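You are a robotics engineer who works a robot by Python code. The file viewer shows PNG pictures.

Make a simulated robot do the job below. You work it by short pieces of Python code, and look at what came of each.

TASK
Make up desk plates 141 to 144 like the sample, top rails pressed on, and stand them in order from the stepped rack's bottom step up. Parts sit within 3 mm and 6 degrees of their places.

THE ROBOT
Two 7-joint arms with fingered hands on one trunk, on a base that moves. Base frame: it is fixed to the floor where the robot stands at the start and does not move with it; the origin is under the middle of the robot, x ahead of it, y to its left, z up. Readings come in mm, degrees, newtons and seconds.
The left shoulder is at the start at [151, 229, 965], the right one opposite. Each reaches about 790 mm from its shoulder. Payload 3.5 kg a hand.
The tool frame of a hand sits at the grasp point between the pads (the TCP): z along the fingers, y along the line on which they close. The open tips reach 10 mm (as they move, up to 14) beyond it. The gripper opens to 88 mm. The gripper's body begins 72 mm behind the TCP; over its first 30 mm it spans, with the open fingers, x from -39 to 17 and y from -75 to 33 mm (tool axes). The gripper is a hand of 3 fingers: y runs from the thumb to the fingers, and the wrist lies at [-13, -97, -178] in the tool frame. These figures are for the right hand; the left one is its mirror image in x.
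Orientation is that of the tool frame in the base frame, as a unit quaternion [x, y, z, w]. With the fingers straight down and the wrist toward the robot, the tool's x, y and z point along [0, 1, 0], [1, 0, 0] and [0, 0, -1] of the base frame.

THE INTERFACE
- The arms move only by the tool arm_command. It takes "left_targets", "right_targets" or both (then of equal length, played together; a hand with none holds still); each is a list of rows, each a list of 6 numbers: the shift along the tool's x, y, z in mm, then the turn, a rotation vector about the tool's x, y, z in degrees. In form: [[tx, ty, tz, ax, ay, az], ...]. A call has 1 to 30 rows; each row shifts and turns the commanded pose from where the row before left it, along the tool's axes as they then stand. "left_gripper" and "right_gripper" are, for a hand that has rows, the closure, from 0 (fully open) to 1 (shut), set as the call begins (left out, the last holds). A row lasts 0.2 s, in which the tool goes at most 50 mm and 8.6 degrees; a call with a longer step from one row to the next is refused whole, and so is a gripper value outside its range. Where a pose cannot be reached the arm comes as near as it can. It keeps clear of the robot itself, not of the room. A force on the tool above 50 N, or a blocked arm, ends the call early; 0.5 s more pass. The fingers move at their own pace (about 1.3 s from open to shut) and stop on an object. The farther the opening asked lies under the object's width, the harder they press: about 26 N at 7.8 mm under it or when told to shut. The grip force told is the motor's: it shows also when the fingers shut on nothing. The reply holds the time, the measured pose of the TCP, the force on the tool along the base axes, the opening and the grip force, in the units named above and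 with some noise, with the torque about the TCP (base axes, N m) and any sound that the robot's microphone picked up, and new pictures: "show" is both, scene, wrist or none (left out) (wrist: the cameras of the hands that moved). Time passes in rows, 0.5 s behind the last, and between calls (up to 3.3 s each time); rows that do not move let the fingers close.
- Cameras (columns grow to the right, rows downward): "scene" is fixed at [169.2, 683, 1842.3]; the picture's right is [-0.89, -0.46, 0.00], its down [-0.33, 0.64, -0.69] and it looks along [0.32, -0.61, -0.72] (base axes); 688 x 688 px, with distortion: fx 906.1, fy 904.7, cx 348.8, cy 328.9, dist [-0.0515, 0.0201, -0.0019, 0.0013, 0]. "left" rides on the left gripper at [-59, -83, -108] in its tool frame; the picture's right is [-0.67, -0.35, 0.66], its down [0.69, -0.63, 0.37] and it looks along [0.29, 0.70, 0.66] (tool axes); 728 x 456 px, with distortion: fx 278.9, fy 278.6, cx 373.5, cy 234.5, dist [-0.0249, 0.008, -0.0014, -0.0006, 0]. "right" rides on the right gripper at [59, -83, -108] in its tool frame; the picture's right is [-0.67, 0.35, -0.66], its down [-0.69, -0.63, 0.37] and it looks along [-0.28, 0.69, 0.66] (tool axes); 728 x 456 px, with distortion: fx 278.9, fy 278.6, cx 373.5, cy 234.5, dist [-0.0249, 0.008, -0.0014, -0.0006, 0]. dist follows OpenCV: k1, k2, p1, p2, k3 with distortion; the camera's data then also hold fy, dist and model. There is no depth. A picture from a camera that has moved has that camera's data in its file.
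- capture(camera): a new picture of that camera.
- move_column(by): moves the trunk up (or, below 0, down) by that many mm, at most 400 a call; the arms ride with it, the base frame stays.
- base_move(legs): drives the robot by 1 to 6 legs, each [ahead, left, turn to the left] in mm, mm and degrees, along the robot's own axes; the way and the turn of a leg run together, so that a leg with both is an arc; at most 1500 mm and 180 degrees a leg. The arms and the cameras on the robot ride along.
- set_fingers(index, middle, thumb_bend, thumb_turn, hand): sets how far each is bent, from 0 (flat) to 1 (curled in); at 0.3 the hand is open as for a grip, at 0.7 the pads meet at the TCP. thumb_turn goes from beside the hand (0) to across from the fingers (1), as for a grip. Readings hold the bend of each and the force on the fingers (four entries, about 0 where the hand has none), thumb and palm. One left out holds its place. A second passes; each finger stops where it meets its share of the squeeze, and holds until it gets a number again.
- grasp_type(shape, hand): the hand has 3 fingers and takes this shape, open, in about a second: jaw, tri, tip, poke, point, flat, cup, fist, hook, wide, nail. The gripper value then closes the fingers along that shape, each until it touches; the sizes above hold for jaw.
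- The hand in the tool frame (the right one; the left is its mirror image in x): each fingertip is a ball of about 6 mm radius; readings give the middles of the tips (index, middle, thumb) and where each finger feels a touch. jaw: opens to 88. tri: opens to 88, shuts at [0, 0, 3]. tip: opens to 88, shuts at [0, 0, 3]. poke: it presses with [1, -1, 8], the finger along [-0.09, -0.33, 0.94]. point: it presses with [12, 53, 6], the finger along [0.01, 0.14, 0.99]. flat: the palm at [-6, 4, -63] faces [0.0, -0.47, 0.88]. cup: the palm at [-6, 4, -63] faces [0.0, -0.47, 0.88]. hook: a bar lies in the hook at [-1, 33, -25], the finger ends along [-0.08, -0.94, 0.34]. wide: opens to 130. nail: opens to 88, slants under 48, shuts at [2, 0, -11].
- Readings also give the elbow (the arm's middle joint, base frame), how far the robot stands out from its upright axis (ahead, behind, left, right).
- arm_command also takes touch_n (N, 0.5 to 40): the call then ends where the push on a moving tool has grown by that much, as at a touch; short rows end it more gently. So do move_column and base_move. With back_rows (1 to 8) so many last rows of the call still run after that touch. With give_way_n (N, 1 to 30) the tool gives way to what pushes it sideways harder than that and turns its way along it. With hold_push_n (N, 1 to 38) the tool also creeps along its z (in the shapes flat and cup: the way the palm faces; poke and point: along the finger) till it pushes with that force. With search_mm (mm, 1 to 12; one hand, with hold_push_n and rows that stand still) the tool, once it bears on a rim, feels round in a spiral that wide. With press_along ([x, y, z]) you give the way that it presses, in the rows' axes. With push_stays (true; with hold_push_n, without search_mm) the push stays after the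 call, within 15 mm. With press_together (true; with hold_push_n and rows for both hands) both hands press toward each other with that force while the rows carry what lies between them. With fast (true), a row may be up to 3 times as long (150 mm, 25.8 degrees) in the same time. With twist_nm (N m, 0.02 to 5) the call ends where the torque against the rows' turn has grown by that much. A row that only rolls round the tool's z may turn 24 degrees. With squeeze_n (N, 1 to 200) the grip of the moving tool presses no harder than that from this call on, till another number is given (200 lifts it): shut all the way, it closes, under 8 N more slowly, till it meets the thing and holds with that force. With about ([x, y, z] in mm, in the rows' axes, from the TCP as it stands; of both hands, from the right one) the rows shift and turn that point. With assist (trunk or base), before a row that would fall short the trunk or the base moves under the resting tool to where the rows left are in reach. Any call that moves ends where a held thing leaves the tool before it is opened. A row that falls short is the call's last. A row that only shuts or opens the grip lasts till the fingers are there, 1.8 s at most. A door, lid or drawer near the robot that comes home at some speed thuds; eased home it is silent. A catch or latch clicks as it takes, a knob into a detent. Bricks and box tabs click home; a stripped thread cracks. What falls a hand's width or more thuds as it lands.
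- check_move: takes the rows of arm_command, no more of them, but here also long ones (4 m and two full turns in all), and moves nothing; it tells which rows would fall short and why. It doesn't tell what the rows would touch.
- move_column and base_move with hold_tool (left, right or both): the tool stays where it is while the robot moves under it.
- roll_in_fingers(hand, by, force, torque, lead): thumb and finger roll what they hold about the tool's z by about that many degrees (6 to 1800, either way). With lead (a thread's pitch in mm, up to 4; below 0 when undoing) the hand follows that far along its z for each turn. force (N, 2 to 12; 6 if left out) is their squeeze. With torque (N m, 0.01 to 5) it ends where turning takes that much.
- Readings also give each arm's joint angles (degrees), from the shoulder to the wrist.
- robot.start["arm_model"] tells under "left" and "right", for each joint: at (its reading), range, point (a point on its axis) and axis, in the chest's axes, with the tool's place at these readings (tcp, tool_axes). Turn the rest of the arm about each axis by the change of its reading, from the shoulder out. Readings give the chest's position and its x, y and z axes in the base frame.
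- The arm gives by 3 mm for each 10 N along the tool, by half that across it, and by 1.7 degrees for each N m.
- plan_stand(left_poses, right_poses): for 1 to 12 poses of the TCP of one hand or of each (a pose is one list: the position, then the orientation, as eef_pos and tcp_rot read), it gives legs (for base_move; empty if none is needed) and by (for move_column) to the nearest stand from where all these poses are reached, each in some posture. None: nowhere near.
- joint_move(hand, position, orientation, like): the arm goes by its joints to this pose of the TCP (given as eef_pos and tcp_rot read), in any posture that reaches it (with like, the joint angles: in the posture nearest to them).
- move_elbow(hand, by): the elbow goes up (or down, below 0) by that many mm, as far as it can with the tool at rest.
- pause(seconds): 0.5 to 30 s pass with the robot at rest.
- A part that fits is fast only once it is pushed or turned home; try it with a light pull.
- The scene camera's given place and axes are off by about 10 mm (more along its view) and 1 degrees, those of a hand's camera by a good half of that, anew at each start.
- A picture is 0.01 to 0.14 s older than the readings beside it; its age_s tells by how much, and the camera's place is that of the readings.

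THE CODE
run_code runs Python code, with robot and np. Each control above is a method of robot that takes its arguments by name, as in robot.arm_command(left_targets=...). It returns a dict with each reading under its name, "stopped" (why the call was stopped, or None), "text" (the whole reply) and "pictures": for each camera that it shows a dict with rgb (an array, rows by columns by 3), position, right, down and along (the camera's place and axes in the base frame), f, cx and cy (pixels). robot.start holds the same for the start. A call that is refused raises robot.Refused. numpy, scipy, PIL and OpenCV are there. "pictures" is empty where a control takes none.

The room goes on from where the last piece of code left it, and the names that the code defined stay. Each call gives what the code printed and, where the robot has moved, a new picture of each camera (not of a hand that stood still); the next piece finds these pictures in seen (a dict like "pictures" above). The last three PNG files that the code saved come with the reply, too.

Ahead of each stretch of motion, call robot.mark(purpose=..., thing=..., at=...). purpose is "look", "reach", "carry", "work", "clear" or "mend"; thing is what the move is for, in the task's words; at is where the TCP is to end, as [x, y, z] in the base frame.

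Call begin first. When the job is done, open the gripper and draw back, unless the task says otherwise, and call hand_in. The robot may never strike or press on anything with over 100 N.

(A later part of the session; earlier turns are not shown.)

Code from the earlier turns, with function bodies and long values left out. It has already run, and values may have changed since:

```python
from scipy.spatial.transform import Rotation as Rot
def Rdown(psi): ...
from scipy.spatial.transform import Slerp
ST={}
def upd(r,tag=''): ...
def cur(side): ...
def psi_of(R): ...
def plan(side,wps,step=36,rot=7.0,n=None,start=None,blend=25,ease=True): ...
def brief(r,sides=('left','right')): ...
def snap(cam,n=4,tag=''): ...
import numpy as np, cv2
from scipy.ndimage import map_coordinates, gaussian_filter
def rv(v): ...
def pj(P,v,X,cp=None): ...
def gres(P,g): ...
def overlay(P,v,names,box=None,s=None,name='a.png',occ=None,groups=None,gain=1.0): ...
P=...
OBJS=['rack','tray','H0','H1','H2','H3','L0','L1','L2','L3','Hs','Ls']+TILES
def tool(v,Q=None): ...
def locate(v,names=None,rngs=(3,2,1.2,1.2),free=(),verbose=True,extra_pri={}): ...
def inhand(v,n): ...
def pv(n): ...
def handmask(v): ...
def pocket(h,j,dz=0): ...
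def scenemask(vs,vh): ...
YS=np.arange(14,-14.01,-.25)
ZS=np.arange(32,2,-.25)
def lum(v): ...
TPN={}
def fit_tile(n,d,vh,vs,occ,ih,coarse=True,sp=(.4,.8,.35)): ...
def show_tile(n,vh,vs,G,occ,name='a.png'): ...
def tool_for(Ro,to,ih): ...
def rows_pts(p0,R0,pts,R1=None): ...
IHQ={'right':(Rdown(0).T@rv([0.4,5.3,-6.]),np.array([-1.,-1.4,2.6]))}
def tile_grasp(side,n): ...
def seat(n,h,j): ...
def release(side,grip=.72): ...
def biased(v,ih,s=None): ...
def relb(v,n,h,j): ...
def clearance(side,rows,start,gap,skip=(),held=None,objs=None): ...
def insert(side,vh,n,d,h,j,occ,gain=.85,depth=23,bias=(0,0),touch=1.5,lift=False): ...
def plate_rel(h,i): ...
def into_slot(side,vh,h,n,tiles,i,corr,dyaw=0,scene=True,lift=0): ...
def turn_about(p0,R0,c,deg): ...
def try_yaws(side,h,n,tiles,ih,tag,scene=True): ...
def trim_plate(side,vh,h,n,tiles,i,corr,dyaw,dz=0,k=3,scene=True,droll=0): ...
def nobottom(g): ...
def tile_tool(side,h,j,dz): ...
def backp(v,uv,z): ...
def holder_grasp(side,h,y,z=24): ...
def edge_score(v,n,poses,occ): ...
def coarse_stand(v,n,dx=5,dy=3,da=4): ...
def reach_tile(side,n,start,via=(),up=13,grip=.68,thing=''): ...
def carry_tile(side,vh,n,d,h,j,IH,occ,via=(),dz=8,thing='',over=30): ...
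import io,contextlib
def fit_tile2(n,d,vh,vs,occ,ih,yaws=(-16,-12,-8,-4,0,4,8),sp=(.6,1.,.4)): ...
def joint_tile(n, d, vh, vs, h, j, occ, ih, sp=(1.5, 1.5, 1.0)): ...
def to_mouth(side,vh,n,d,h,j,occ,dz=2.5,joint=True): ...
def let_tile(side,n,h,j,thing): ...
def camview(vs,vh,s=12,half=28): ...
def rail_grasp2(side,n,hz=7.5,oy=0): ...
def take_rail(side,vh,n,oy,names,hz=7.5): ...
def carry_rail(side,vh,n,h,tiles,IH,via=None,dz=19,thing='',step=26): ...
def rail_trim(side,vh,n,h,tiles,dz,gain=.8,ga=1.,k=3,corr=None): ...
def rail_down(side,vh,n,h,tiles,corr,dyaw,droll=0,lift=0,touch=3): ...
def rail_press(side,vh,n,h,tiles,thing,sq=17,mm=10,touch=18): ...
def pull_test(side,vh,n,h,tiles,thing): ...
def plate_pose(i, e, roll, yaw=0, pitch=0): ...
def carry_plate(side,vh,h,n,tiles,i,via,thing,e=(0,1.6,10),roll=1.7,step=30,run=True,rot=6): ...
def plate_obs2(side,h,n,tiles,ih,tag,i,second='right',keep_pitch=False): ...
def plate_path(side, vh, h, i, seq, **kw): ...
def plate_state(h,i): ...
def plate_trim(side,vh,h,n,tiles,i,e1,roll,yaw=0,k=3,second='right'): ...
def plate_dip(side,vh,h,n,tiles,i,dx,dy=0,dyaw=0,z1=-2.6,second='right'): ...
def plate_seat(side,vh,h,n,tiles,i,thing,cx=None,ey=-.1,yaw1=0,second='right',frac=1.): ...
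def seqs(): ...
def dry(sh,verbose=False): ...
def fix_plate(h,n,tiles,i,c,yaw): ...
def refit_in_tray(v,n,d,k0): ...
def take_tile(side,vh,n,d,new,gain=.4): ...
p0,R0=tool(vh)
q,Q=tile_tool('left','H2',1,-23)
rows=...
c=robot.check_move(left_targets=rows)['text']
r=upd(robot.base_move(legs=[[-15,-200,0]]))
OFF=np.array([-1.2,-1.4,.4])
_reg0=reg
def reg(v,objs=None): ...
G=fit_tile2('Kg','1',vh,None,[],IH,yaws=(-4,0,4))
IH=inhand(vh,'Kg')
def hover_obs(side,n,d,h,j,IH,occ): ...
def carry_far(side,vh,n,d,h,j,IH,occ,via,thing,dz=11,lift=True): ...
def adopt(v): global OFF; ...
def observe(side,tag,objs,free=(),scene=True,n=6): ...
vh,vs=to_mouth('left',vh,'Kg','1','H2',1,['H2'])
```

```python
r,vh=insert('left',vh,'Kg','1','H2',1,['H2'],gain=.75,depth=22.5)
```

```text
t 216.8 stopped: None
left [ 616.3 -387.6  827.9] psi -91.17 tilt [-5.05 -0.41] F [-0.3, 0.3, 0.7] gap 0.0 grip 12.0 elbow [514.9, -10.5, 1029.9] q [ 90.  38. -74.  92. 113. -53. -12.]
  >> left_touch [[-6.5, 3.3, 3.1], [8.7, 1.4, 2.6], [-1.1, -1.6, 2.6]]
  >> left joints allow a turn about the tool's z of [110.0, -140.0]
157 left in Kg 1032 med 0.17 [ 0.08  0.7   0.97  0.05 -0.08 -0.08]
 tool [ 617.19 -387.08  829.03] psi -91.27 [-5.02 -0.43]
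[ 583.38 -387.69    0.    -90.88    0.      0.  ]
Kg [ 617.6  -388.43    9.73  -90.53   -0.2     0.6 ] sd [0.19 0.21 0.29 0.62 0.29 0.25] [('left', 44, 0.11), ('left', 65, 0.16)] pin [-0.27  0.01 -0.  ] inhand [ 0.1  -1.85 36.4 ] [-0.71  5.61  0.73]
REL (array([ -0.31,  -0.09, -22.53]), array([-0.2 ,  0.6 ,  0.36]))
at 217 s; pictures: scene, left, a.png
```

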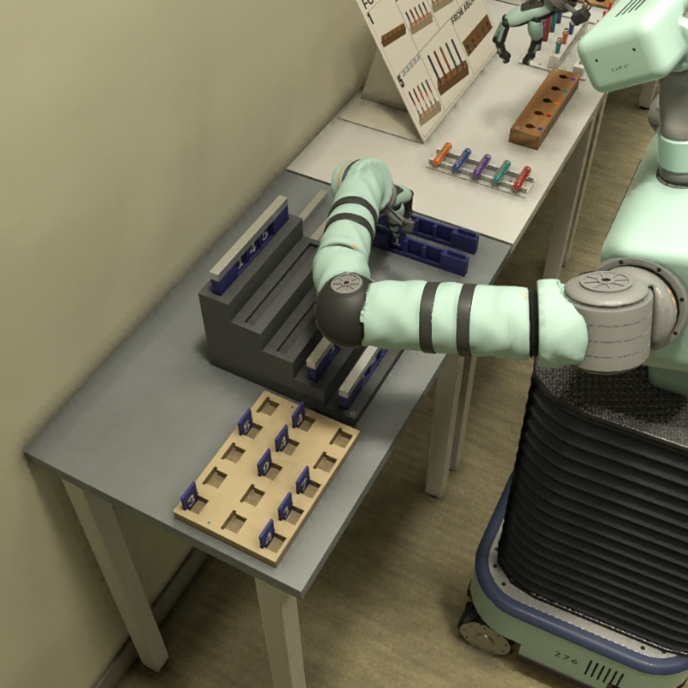

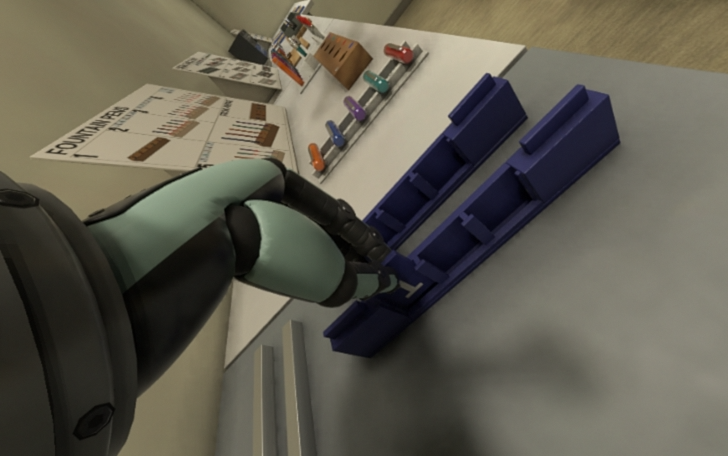

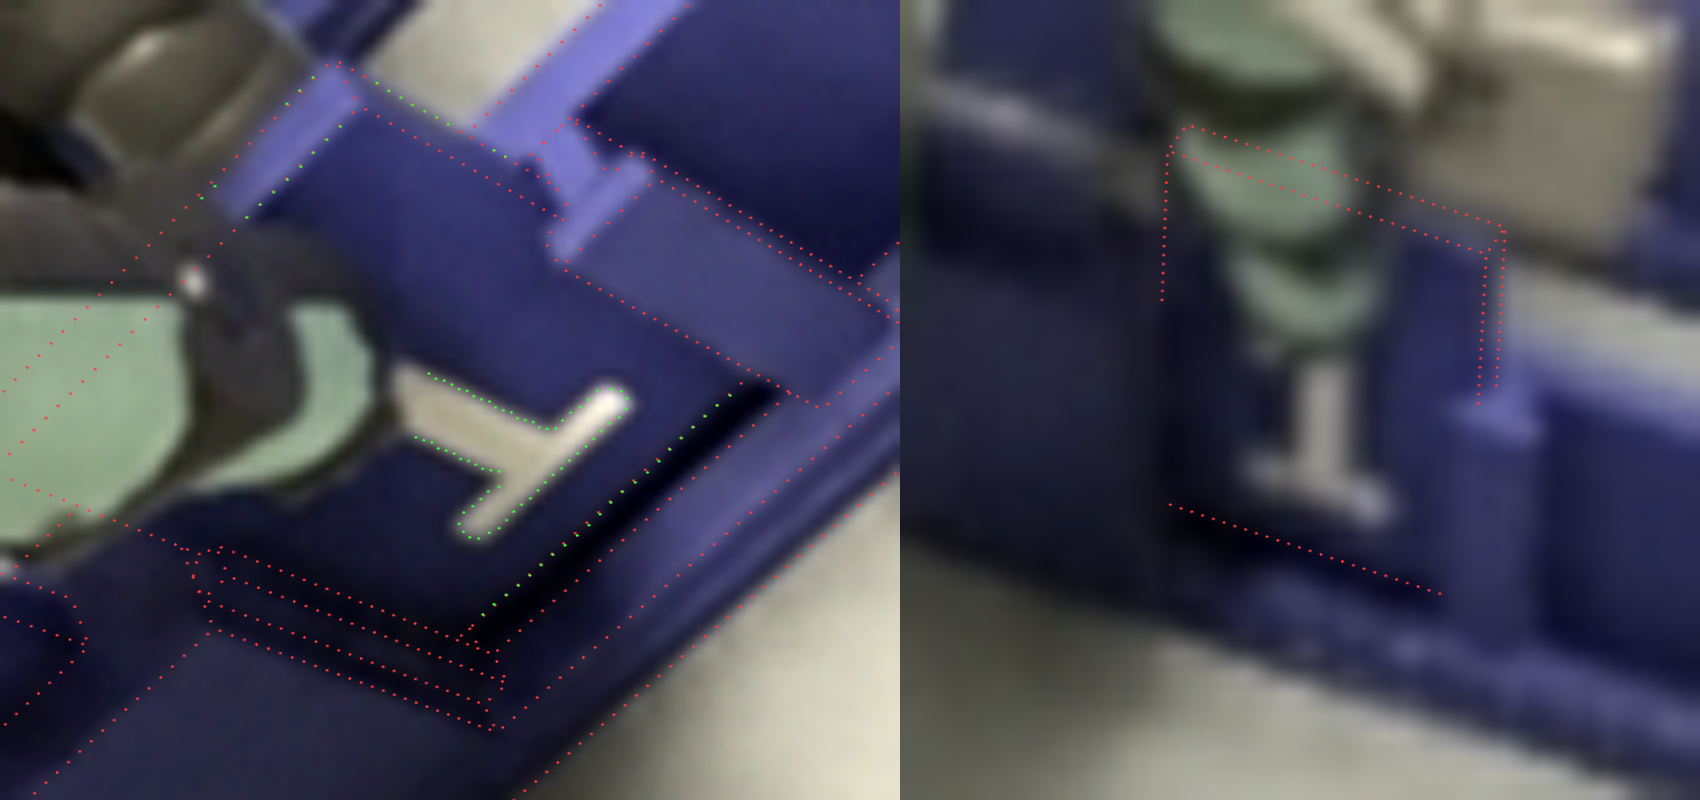

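```python
IHQ['left']=(Rdown(0).T@rv([0,6.3,-3]),np.array([1.5,-1.1,2.6]))
def let_tile(side,n,h,j,thing):
    p0,R0=cur(side); robot.mark(purpose='clear',thing=thing,at=[float(x) for x in p0+[0,0,45]])
    r=release(side,.69); seat(n,h,j); OBJS.append(n)
    v=snap(side,6,'released '+n); reg(v,OBJS); locate(v,free=[h]); adopt(v); print(pv(h)); seat(n,h,j)
    show_tile(n,v,None,None,[h],name='b.png'); return v
def reach_far(side,v,n,via,thing,up=13):
    global OFF
    p0,R0=tool(v); pg,Rg=tile_grasp(side,n); sl=Slerp([0,1],Rot.from_matrix([R0,Rg]))
    wps=[(p0+[0,0,52],R0,24)]+[(np.array(w[0],float),sl(w[1]).as_matrix(),w[2]) for w in via]+[(pg+[0,0,62],Rg,38),(pg+[0,0,up],Rg)]
    rows=plan(side,wps,start=(p0,R0),step=44,rot=7.8); o=clearance(side,rows[1:-2],(p0+R0@np.array(rows[0][:3]),R0@rv(rows[0][3:])),28); assert o[0][0]>8,o[:3]
    c=robot.check_move(**{side+'_targets':rows})['text']; assert 'every row is in reach' in c,c
    robot.mark(purpose='reach',thing=thing,at=[float(x) for x in pg])
    r=upd(robot.arm_command(**{side+'_targets':rows,side+'_gripper':.68})); brief(r,[side]); print(len(rows))
    OFF=np.array([-1.2,-1.4,.4]); v=snap(side,6,'pre '+n); reg(v,OBJS); locate(v,rngs=(7,5,3,2)); locate(v,free=[n],rngs=(2,1.2,1.2)); adopt(v)
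    pg,Rg=tile_grasp(side,n); print(n,pv(n),'err',tool(v)[0]-pg)
    overlay(P,v,OBJS,occ=OBJS,box=(200,0,728,456),s=2,gain=1.3); return v
v=let_tile('left','Kg','H2',1,"tile '1' in plate 143")
vh=reach_far('left',v,'K11',[((600,-265,932),.25,60),((588,-20,932),.85,50)],"tile '4' for plate 143")
```

```text
t 218.4 stopped: None
left [ 616.2 -387.1  827.7] psi -91.28 tilt [-5.16 -0.4 ] F [-0.1, 0.0, 0.1] gap 23.6 grip 0.1 elbow [516.1, -8.9, 1029.2] q [ 90.  38. -74.  92. 113. -53. -12.]
  >> left_mean force [0.0, 0.06, 0.0]
  >> right_mean force [0.09, 0.11, 0.25]
  >> left joints allow a turn about the tool's z of [110.0, -140.0]
159 left released Kg 1034 med 0.15 [-0.1   0.31 -0.03  0.02 -0.07  0.01]
 tool [ 617.1  -386.31  828.89] psi -91.24 [-5.1  -0.44]
[ 583.68 -387.7     0.    -90.87    0.      0.  ]
clear []
t 222.7 stopped: None
left [590.   59.5 834.7] psi 1.14 tilt [ 0.06 -6.32] F [0.0, 0.2, 0.0] gap 24.5 grip 0.1 elbow [258.6, 201.8, 1147.9] q [ 72. 109. -83. 130.  48. -40.  87.]
  >> left joints allow a turn about the tool's z of [10.0, -70.0]
16
160 left pre K11 2076 med 0.18 [ 1.49  1.74  0.89 -0.08  0.07 -0.08]
 tool [589.93  59.32 835.53] psi 1.13 [ 0.02 -6.23]
160 left pre K11 1982 med 0.16 [ 1.46  1.75  0.89 -0.09  0.07 -0.07]
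 tool [589.89  59.34 835.53] psi 1.14 [ 0.01 -6.24]
K11 [589.69  61.75   5.    -0.79   0.    -0.28] err [-0.64 -0.94 11.91]
at 223 s; pictures: scene, left, b.png, a.png
```

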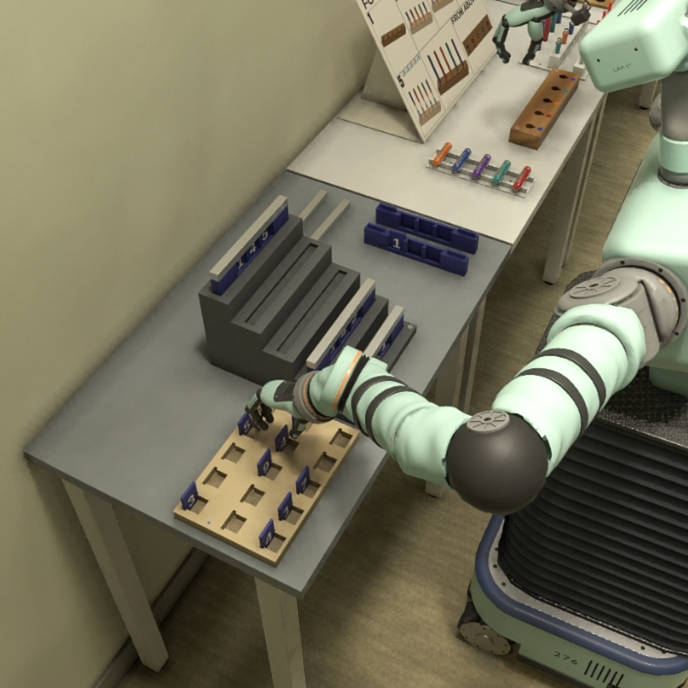

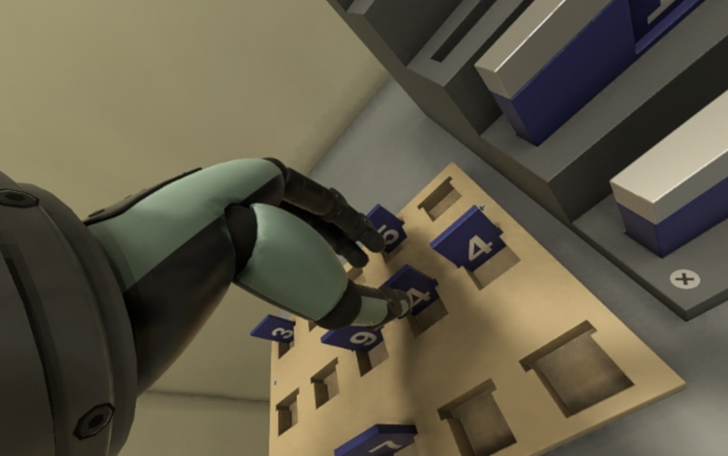

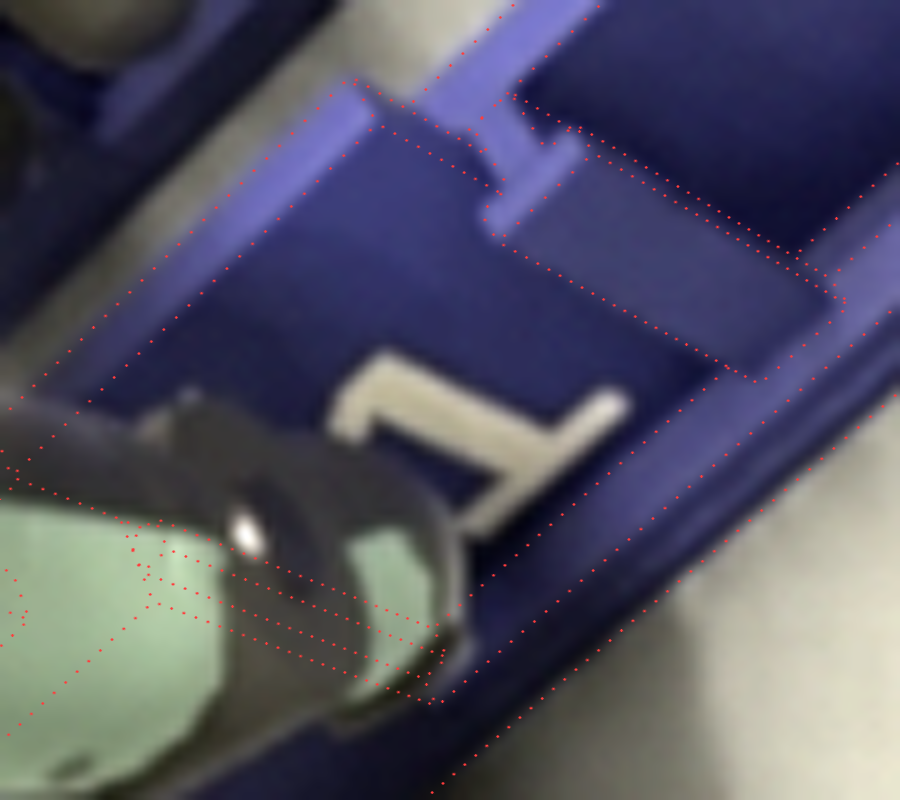

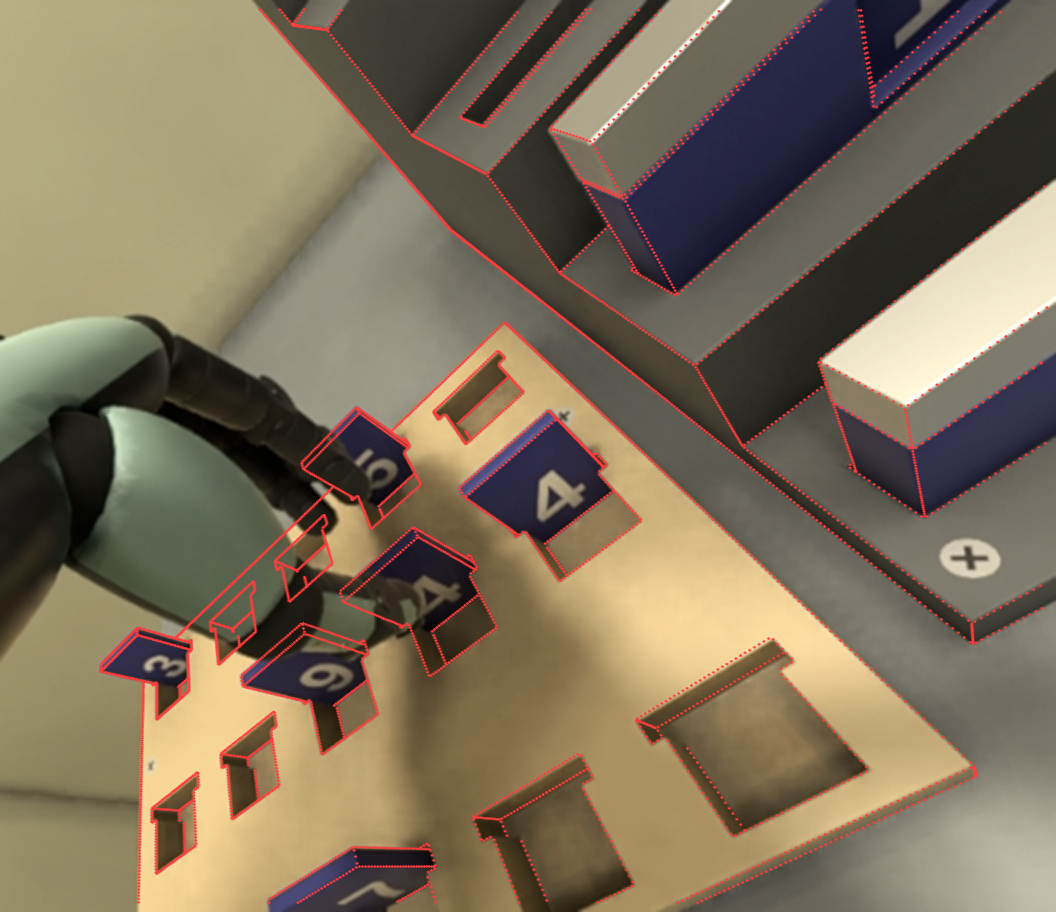

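```python
OFF0=np.array([.2,.4,.8])
vh,IH=take_tile('left',vh,'K11','4','Kh',gain=.5)
a=Rot.from_matrix(Rdown(0)@IH[0]).as_rotvec(degrees=True); assert abs(a[2]+3)<4 and abs(a[1]-6)<6 and ST['left_finger_gap']<3.5
def nominal(IH,att=(0,6,-3)):
    gp=IH[1]+IH[0]@[0,0,P['k.h']-6]; a=Rot.from_matrix(Rdown(0)@IH[0]).as_rotvec(degrees=True); R=Rdown(0).T@rv([a[0],att[1],att[2]]); return R,gp-R@[0,0,P['k.h']-6]
OFF=OFF0.copy()
vh,vs=carry_far('left',vh,'Kh','4','H2',0,nominal(IH),['H2','Kg'],[((588,20,948),.1,45),((586,-275,942),.75,60)],"tile '4' into plate 143's middle pocket",dz=12); adopt(vh)
```

```text
t 223.5 stopped: None
left [590.5  60.1 823.9] psi 1.62 tilt [ 0.17 -6.24] F [-0.7, 0.4, 0.3] gap 24.5 grip 0.0 elbow [267.2, 201.5, 1143.1] q [ 71. 108. -83. 129.  45. -41.  90.]
  >> left joints allow a turn about the tool's z of [10.0, -60.0]
t 224.8 stopped: None
left [590.4  59.6 823.7] psi 1.62 tilt [ 0.17 -6.24] F [0.4, -0.2, -0.2] gap 0.0 grip 11.6 elbow [267.2, 201.5, 1143.1] q [ 71. 108. -83. 129.  45. -41.  90.]
  >> left_mean force [0.14, -0.13, 0.23]
  >> left_touch [[-4.8, -1.4, 1.9], [10.1, 0.1, 3.2], [0.2, -3.8, 3.1]]
  >> right_mean force [-0.03, -0.12, 0.07]
  >> left joints allow a turn about the tool's z of [10.0, -60.0]
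[[-5.2, 3.3, 3.7], [9.8, 6.1, 2.8], [0.0, -8.9, 2.5]] [5.2, 0.4, 0.0, 0.1, 5.7, 0.0]
161 left grip K11 1786 med 0.17 [-0.28 -0.32  0.37 -0.09  0.06 -0.01]
 tool [590.64  59.18 825.17] psi 1.63 [ 0.08 -6.19]
[(103, -4), (103, -2), (103, 0), (104, 2), (43, 4), (43, 6)]
Kh [589.78  61.94   4.81  -2.38   0.07  -0.38] sd [0.14 0.13 0.18 0.48 0.23 0.27] [('left', 69, 0.13), ('left', 70, 0.12)] pin [ 0.21 -1.05  0.06] inhand [ 2.85 -4.81 37.18] [-0.06  5.81 -4.01]
clear []
t 229.4 stopped: None
left [ 581.3 -388.4  863.9] psi -87.82 tilt [-6.07 -0.34] F [-0.2, -0.1, 0.4] gap 0.0 grip 11.8 elbow [511.9, 6.2, 1052.8] q [ 92.  43. -74. 104. 106. -51.   3.]
  >> left_touch [[-5.8, -0.6, 2.7], [10.1, 1.5, 2.4], [-0.6, -3.9, 3.3]]
  >> left joints allow a turn about the tool's z of [100.0, -130.0]
[10.8, 2.8, 0.1, 0.0, 13.6, 0.0] 18
162 left hover Kh 918 med 0.14 [-0.25  0.73  0.2  -0.02 -0.01  0.04]
 tool [ 581.75 -387.38  864.38] psi -87.79 [-6.11 -0.35]
[ 583.79 -387.75    0.    -90.87    0.      0.  ] reading [ 581.3 -388.4  863.9]
-4 104.4 [ 1.35 -2.29 37.25] [-1.68  3.24 -9.84]
0 104.4 [ 1.35 -2.29 37.26] [-1.68  3.24 -9.84]
4 104.4 [ 1.35 -2.29 37.26] [-1.68  3.24 -9.84]
Kh [ 583.24 -389.02   44.21  -97.7    -0.79   -2.93] sd [0.19 0.3  0.33 0.34 0.42 0.58] [('left', 78, 0.07), ('left', 59, 0.15)] pin [-0.61  1.12 -0.02] inhand [ 1.35 -2.29 37.26] [-1.68  3.24 -9.84]
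REL (array([ 0.77, -0.9 , 11.95]), array([-0.96, -2.88, -6.82]))
at 229 s; pictures: scene, left, a.png
```

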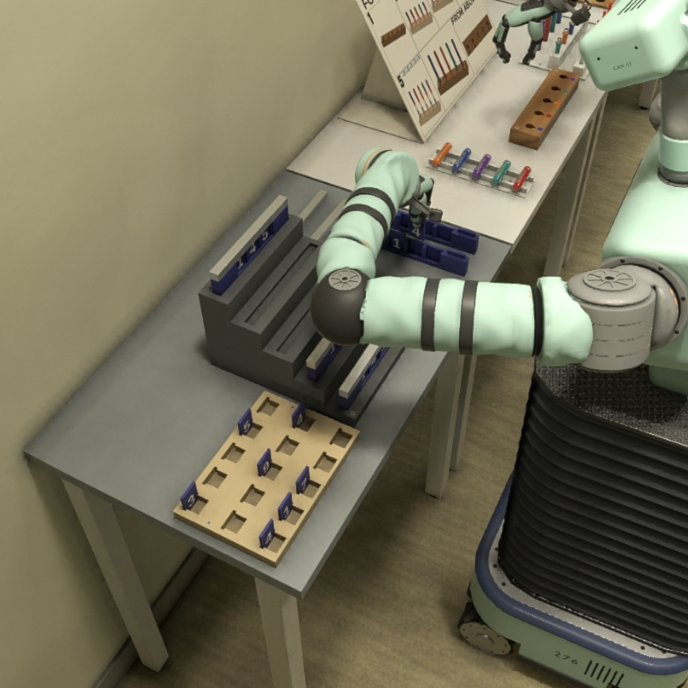

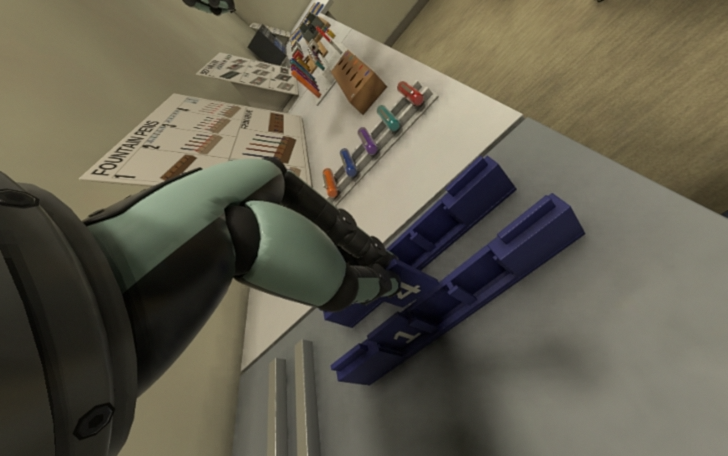

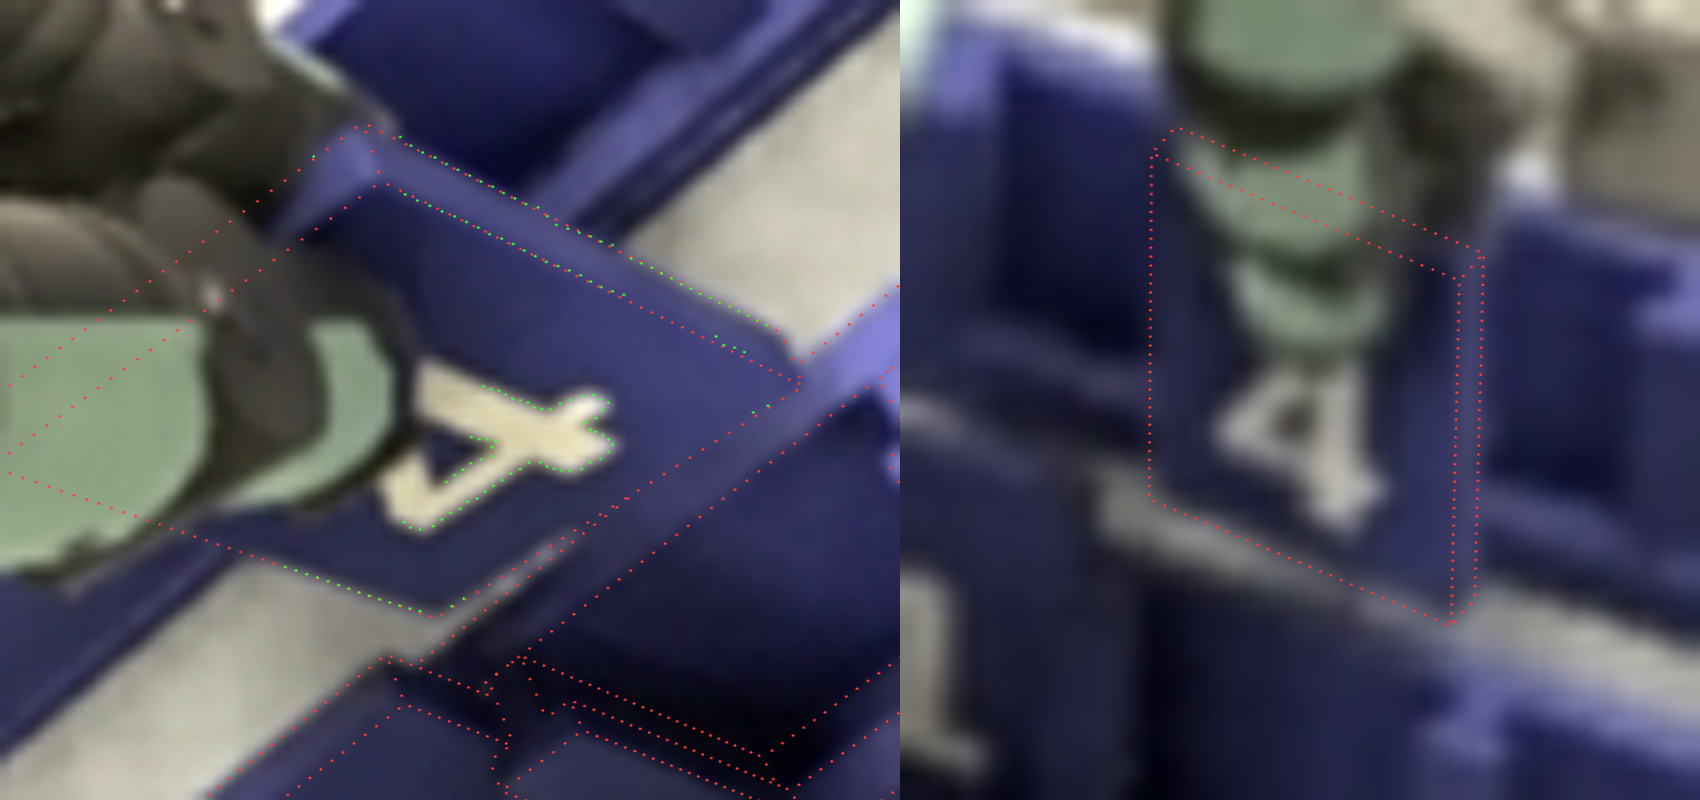

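```python
def tile_global(v,n,d,occ,ih,top=10):
    from scipy.optimize import minimize
    p,R=tool(v); gp=ih[1]+ih[0]@[0,0,P['k.h']-6]; Y,Z=np.meshgrid(YS[20:-20:3],ZS[16::3]); T=TPN[d][16::3,20:-20:3].ravel(); L=lum(v)
    X0=np.stack([np.full(Y.size,-2),Y.ravel(),Z.ravel()-(P['k.h']-6)],1)
    def pose_(x):
        Ri=Rdown(0).T@rv(x[:3]); g=gp+x[3:]; return Ri,g
    def cost(x):
        Ri,g=pose_(x); uv=pj(P,v,(X0@Ri.T+g)@R.T+p); ok=~v['mask'][np.clip(uv[:,1].round().astype(int),0,455),np.clip(uv[:,0].round().astype(int),0,727)]
        if ok.sum()<100: return 1
        return -np.corrcoef(map_coordinates(L,[uv[ok,1],uv[ok,0]],order=1),T[ok])[0,1]+.001*((x[3:]/[1.5,1,1.5])**2).sum()
    st_=[np.array([r_,pi,ya,0,0,dz],float) for r_ in(-6,0,6) for pi in range(-16,17,4) for ya in range(-18,7,6) for dz in(0,1.5,3)]
    st_=sorted(st_,key=cost)[:top]; out=[]
    for x in st_:
        o=minimize(cost,x,method='Powell',options=dict(xtol=.02,ftol=1e-4)); Ri,g=pose_(o.x); iha=(Ri,g-Ri@[0,0,P['k.h']-6])
        with contextlib.redirect_stdout(io.StringIO()): G=fit_tile(n,d,v,None,occ,iha,coarse=False,sp=(1.5,1.5,1.))
        i2=inhand(v,n); sc=sum(float(np.exp(-(gres(P,g)/.3)**2).sum()) for g in G); out.append((sc,iha))
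        print(round(o.fun,3),o.x.round(1),'->',round(sc),i2[1],Rot.from_matrix(Rdown(0)@i2[0]).as_rotvec(degrees=True),i2[1]+i2[0]@[0,0,33])
    return fit_tile(n,d,v,None,occ,max(out,key=lambda x:x[0])[1],coarse=False,sp=(1.5,1.5,1.))
G=tile_global(vh,'Kh','4',['H2','Kg'],IH); print('REL',relb(vh,'Kh','H2',0)); show_tile('Kh',vh,vs,G,['H2','Kg']); print(ST['left_fingertips'],ST['left_bend'])
```

```text
-0.984 [-3.   3.5 -9.6 -0.9  0.1 -2. ] -> 105 [ 0.82 -3.12 36.03] [ -1.97   3.67 -10.47] [ 1.76 -0.92  3.12]
-0.983 [-2.9  3.3 -9.8 -1.   0.  -2. ] -> 105 [ 0.82 -3.13 36.02] [ -1.97   3.67 -10.47] [ 1.75 -0.92  3.11]
-0.978 [-0.6  0.5 -8.5 -1.1 -0.3 -0.8] -> 109 [ 1.05 -2.76 36.68] [ -2.02   3.77 -10.14] [ 2.02 -0.5   3.77]
-0.979 [-0.3  0.9 -8.5 -1.2 -0.2 -0.8] -> 109 [ 1.07 -2.75 36.71] [ -2.03   3.78 -10.12] [ 2.03 -0.48  3.8 ]
-0.972 [ 1.1  0.  -8.2 -2.  -0.9 -1.3] -> 104 [ 1.12 -2.62 36.6 ] [ -1.31   2.6  -10.12] [ 1.74 -1.06  3.64]
-0.98 [-0.3  1.8 -8.6 -1.4 -0.  -1.1] -> 108 [ 1.01 -2.83 36.56] [ -2.02   3.76 -10.2 ] [ 1.97 -0.58  3.65]
-0.977 [-1.   0.9 -8.8 -1.6 -1.1 -2.3] -> 103 [ 0.69 -3.32 35.67] [ -1.93   3.58 -10.61] [ 1.61 -1.17  2.75]
-0.983 [-2.1  2.5 -9.6 -1.   0.1 -1.5] -> 106 [ 0.91 -2.98 36.28] [ -1.99   3.7  -10.36] [ 1.86 -0.76  3.37]
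-0.969 [ 1.5 -0.9 -7.8 -1.2  0.1  0.9] -> 109 [ 1.75 -1.64 38.06] [-0.97  2.11 -9.37] [ 2.2  -0.38  5.09]
-0.98 [-0.3  2.8 -9.  -1.3  0.6 -0.7] -> 109 [ 1.1  -2.7  36.79] [ -2.04   3.81 -10.1 ] [ 2.07 -0.42  3.89]
Kh [ 583.66 -389.74   43.48  -97.19   -0.02   -4.  ] sd [0.32 0.52 0.63 0.45 0.43 0.61] [('left', 81, 0.07), ('left', 61, 0.15)] pin [ 0.64  1.02 -0.11] inhand [ 1.75 -1.64 38.06] [-0.97  2.11 -9.37]
REL (array([ 1.48, -0.47, 11.22]), array([-0.24, -3.99, -6.31]))
[[-5.8, 1.7, 3.1], [9.7, 5.8, 1.4], [-1.4, -7.8, 2.9]] [0.69, 0.7, 0.7, 1.0]
at 229 s; pictures: a.png
```

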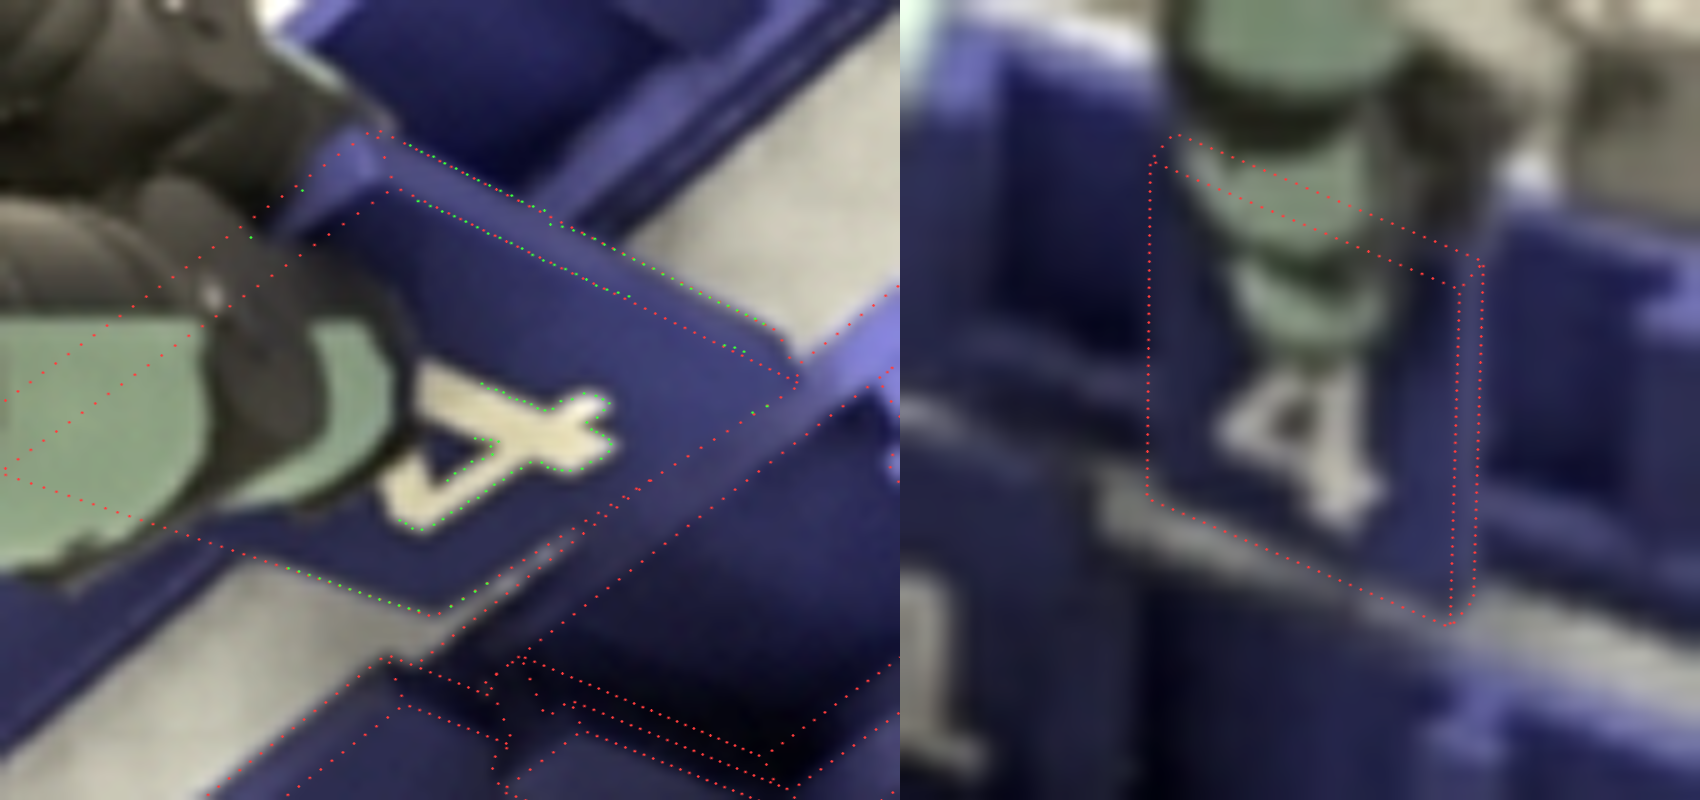

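```python
ih=(Rdown(0).T@rv([-1.9,3.6,-10]),np.array([1.25,-2.5,37.15]))
G=fit_tile('Kh','4',vh,None,['H2','Kg'],ih,coarse=False); print('REL',relb(vh,'Kh','H2',0))
vh,vs=to_mouth('left',vh,'Kh','4','H2',0,['H2','Kg'],dz=3)
```

```text
Kh [ 583.09 -388.79   44.32  -97.84   -1.22   -2.32] sd [0.15 0.23 0.28 0.32 0.22 0.25] [('left', 82, 0.07), ('left', 60, 0.14)] pin [ 0.05  0.15 -0.01] inhand [ 1.22 -2.52 37.13] [-2.07  3.88 -9.96]
REL (array([ 0.53, -1.05, 12.05]), array([-1.36, -2.25, -6.96]))
t 230.8 stopped: None
left [ 582.2 -388.6  855.1] psi -81.10 tilt [-3.74 -2.25] F [-0.7, -0.6, 0.2] gap 0.0 grip 11.6 elbow [517.2, 0.7, 1066.6] q [ 96.  43. -79. 107.  94. -49.  19.]
  >> left_touch [[-4.4, 0.0, 2.6], [10.2, 1.3, 2.0], [-2.1, -3.9, 2.5]]
  >> left joints allow a turn about the tool's z of [110.0, -100.0]
164 left mouth Kh 921 med 0.16 [-0.76 -0.03  0.47  0.06 -0.08  0.07]
 tool [ 582.17 -388.52  855.78] psi -81.11 [-3.68 -2.35]
[ 583.69 -387.76    0.    -90.81    0.      0.  ] arm err [0.06 0.26 0.49]
Kh [ 584.6  -388.16   35.76  -90.06    0.27    0.13] sd [0.18 0.18 0.28 0.34 0.28 0.3 ] [('left', 90, 0.15), ('left', 60, 0.14)] pin [-0.05 -0.03 -0.01] inhand [ 1.32 -2.57 37.12] [-1.78  3.95 -9.02]
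REL (array([-0.03,  0.46,  3.5 ]), array([0.27, 0.13, 0.75]))
scene off [0. 0. 0.] [(170, 0.12), (89, 0.15), (60, 0.13), (23, 0.08), (75, 0.17)] pin [-0.11 -0.16 -0.26] sd [0.19 0.21 0.32 0.34 0.28 0.3 ]
JOINT REL [0.27 0.79 2.97] [0.32 0.09 0.66]
at 231 s; pictures: scene, left, a.png
```

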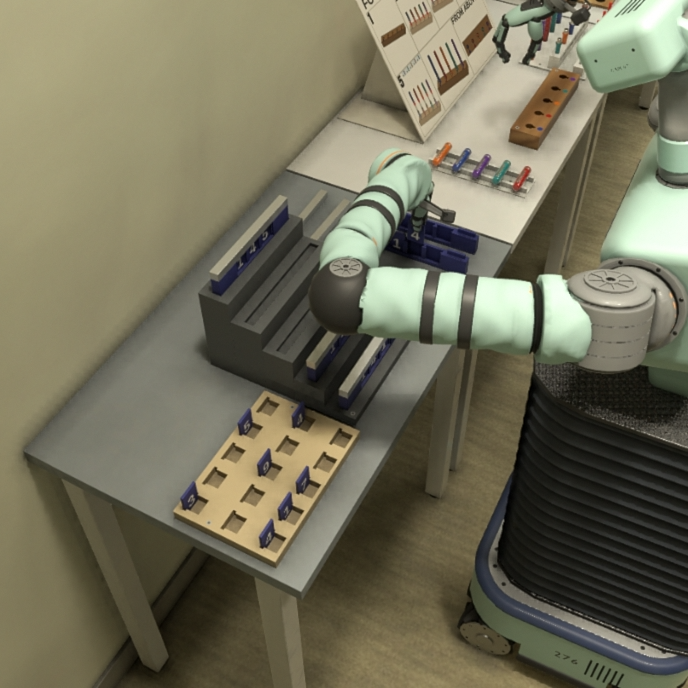

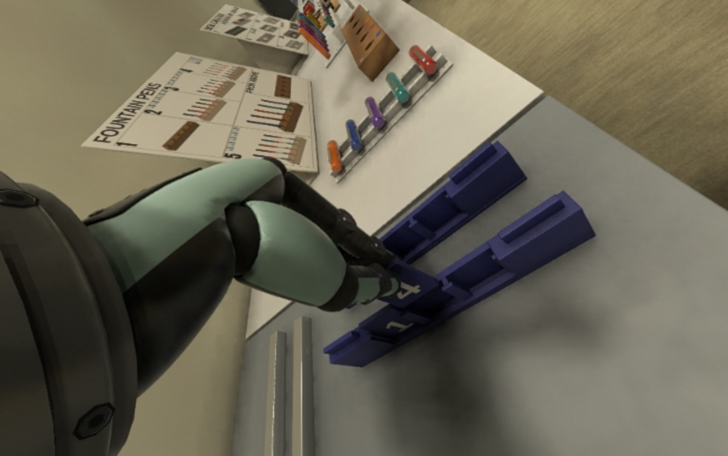

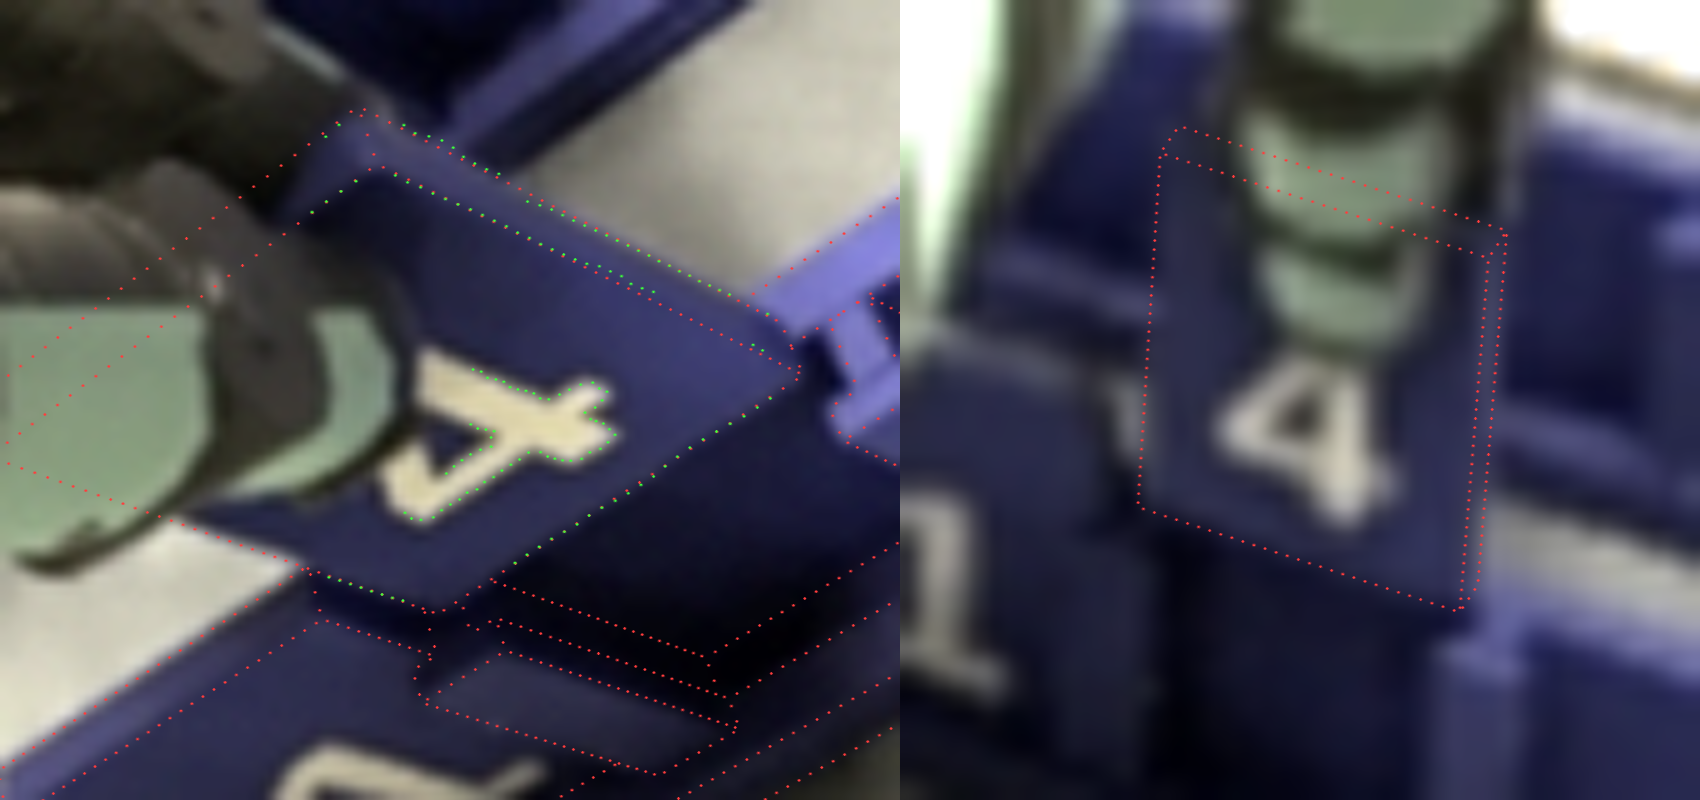

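```python
r,vh=insert('left',vh,'Kh','4','H2',0,['H2','Kg'],gain=.8,bias=(0,-.1),depth=23)
```

```text
t 233.8 stopped: None
left [ 581.  -388.9  829.7] psi -81.68 tilt [-3.75 -2.11] F [-0.9, -0.2, 0.0] gap 0.0 grip 12.6 elbow [514.9, 0.5, 1045.5] q [ 93.  42. -80. 106.  91. -47.  17.]
  >> left_touch [[-3.0, 0.5, 3.1], [9.6, 2.0, 1.8], [-0.7, -2.9, 3.1]]
  >> left joints allow a turn about the tool's z of [250.0, -100.0]
166 left in Kh 824 med 0.18 [ 0.87 -0.   -2.   -0.04 -0.18  0.04]
 tool [ 581.13 -388.18  829.12] psi -81.64 [-3.75 -2.33]
[ 583.71 -387.38    0.    -90.66    0.      0.  ]
Kh [ 583.95 -387.37    9.31  -88.57    0.03    0.87] sd [0.22 0.2  0.29 0.6  0.33 0.43] [('left', 43, 0.13), ('left', 70, 0.12)] pin [ 0.55  0.05 -0.19] inhand [ 1.77 -3.   36.88] [-1.93  4.81 -7.01]
REL (array([ -0.44,  -0.21, -22.95]), array([0.01, 0.87, 2.09]))
at 234 s; pictures: scene, left, a.png
```

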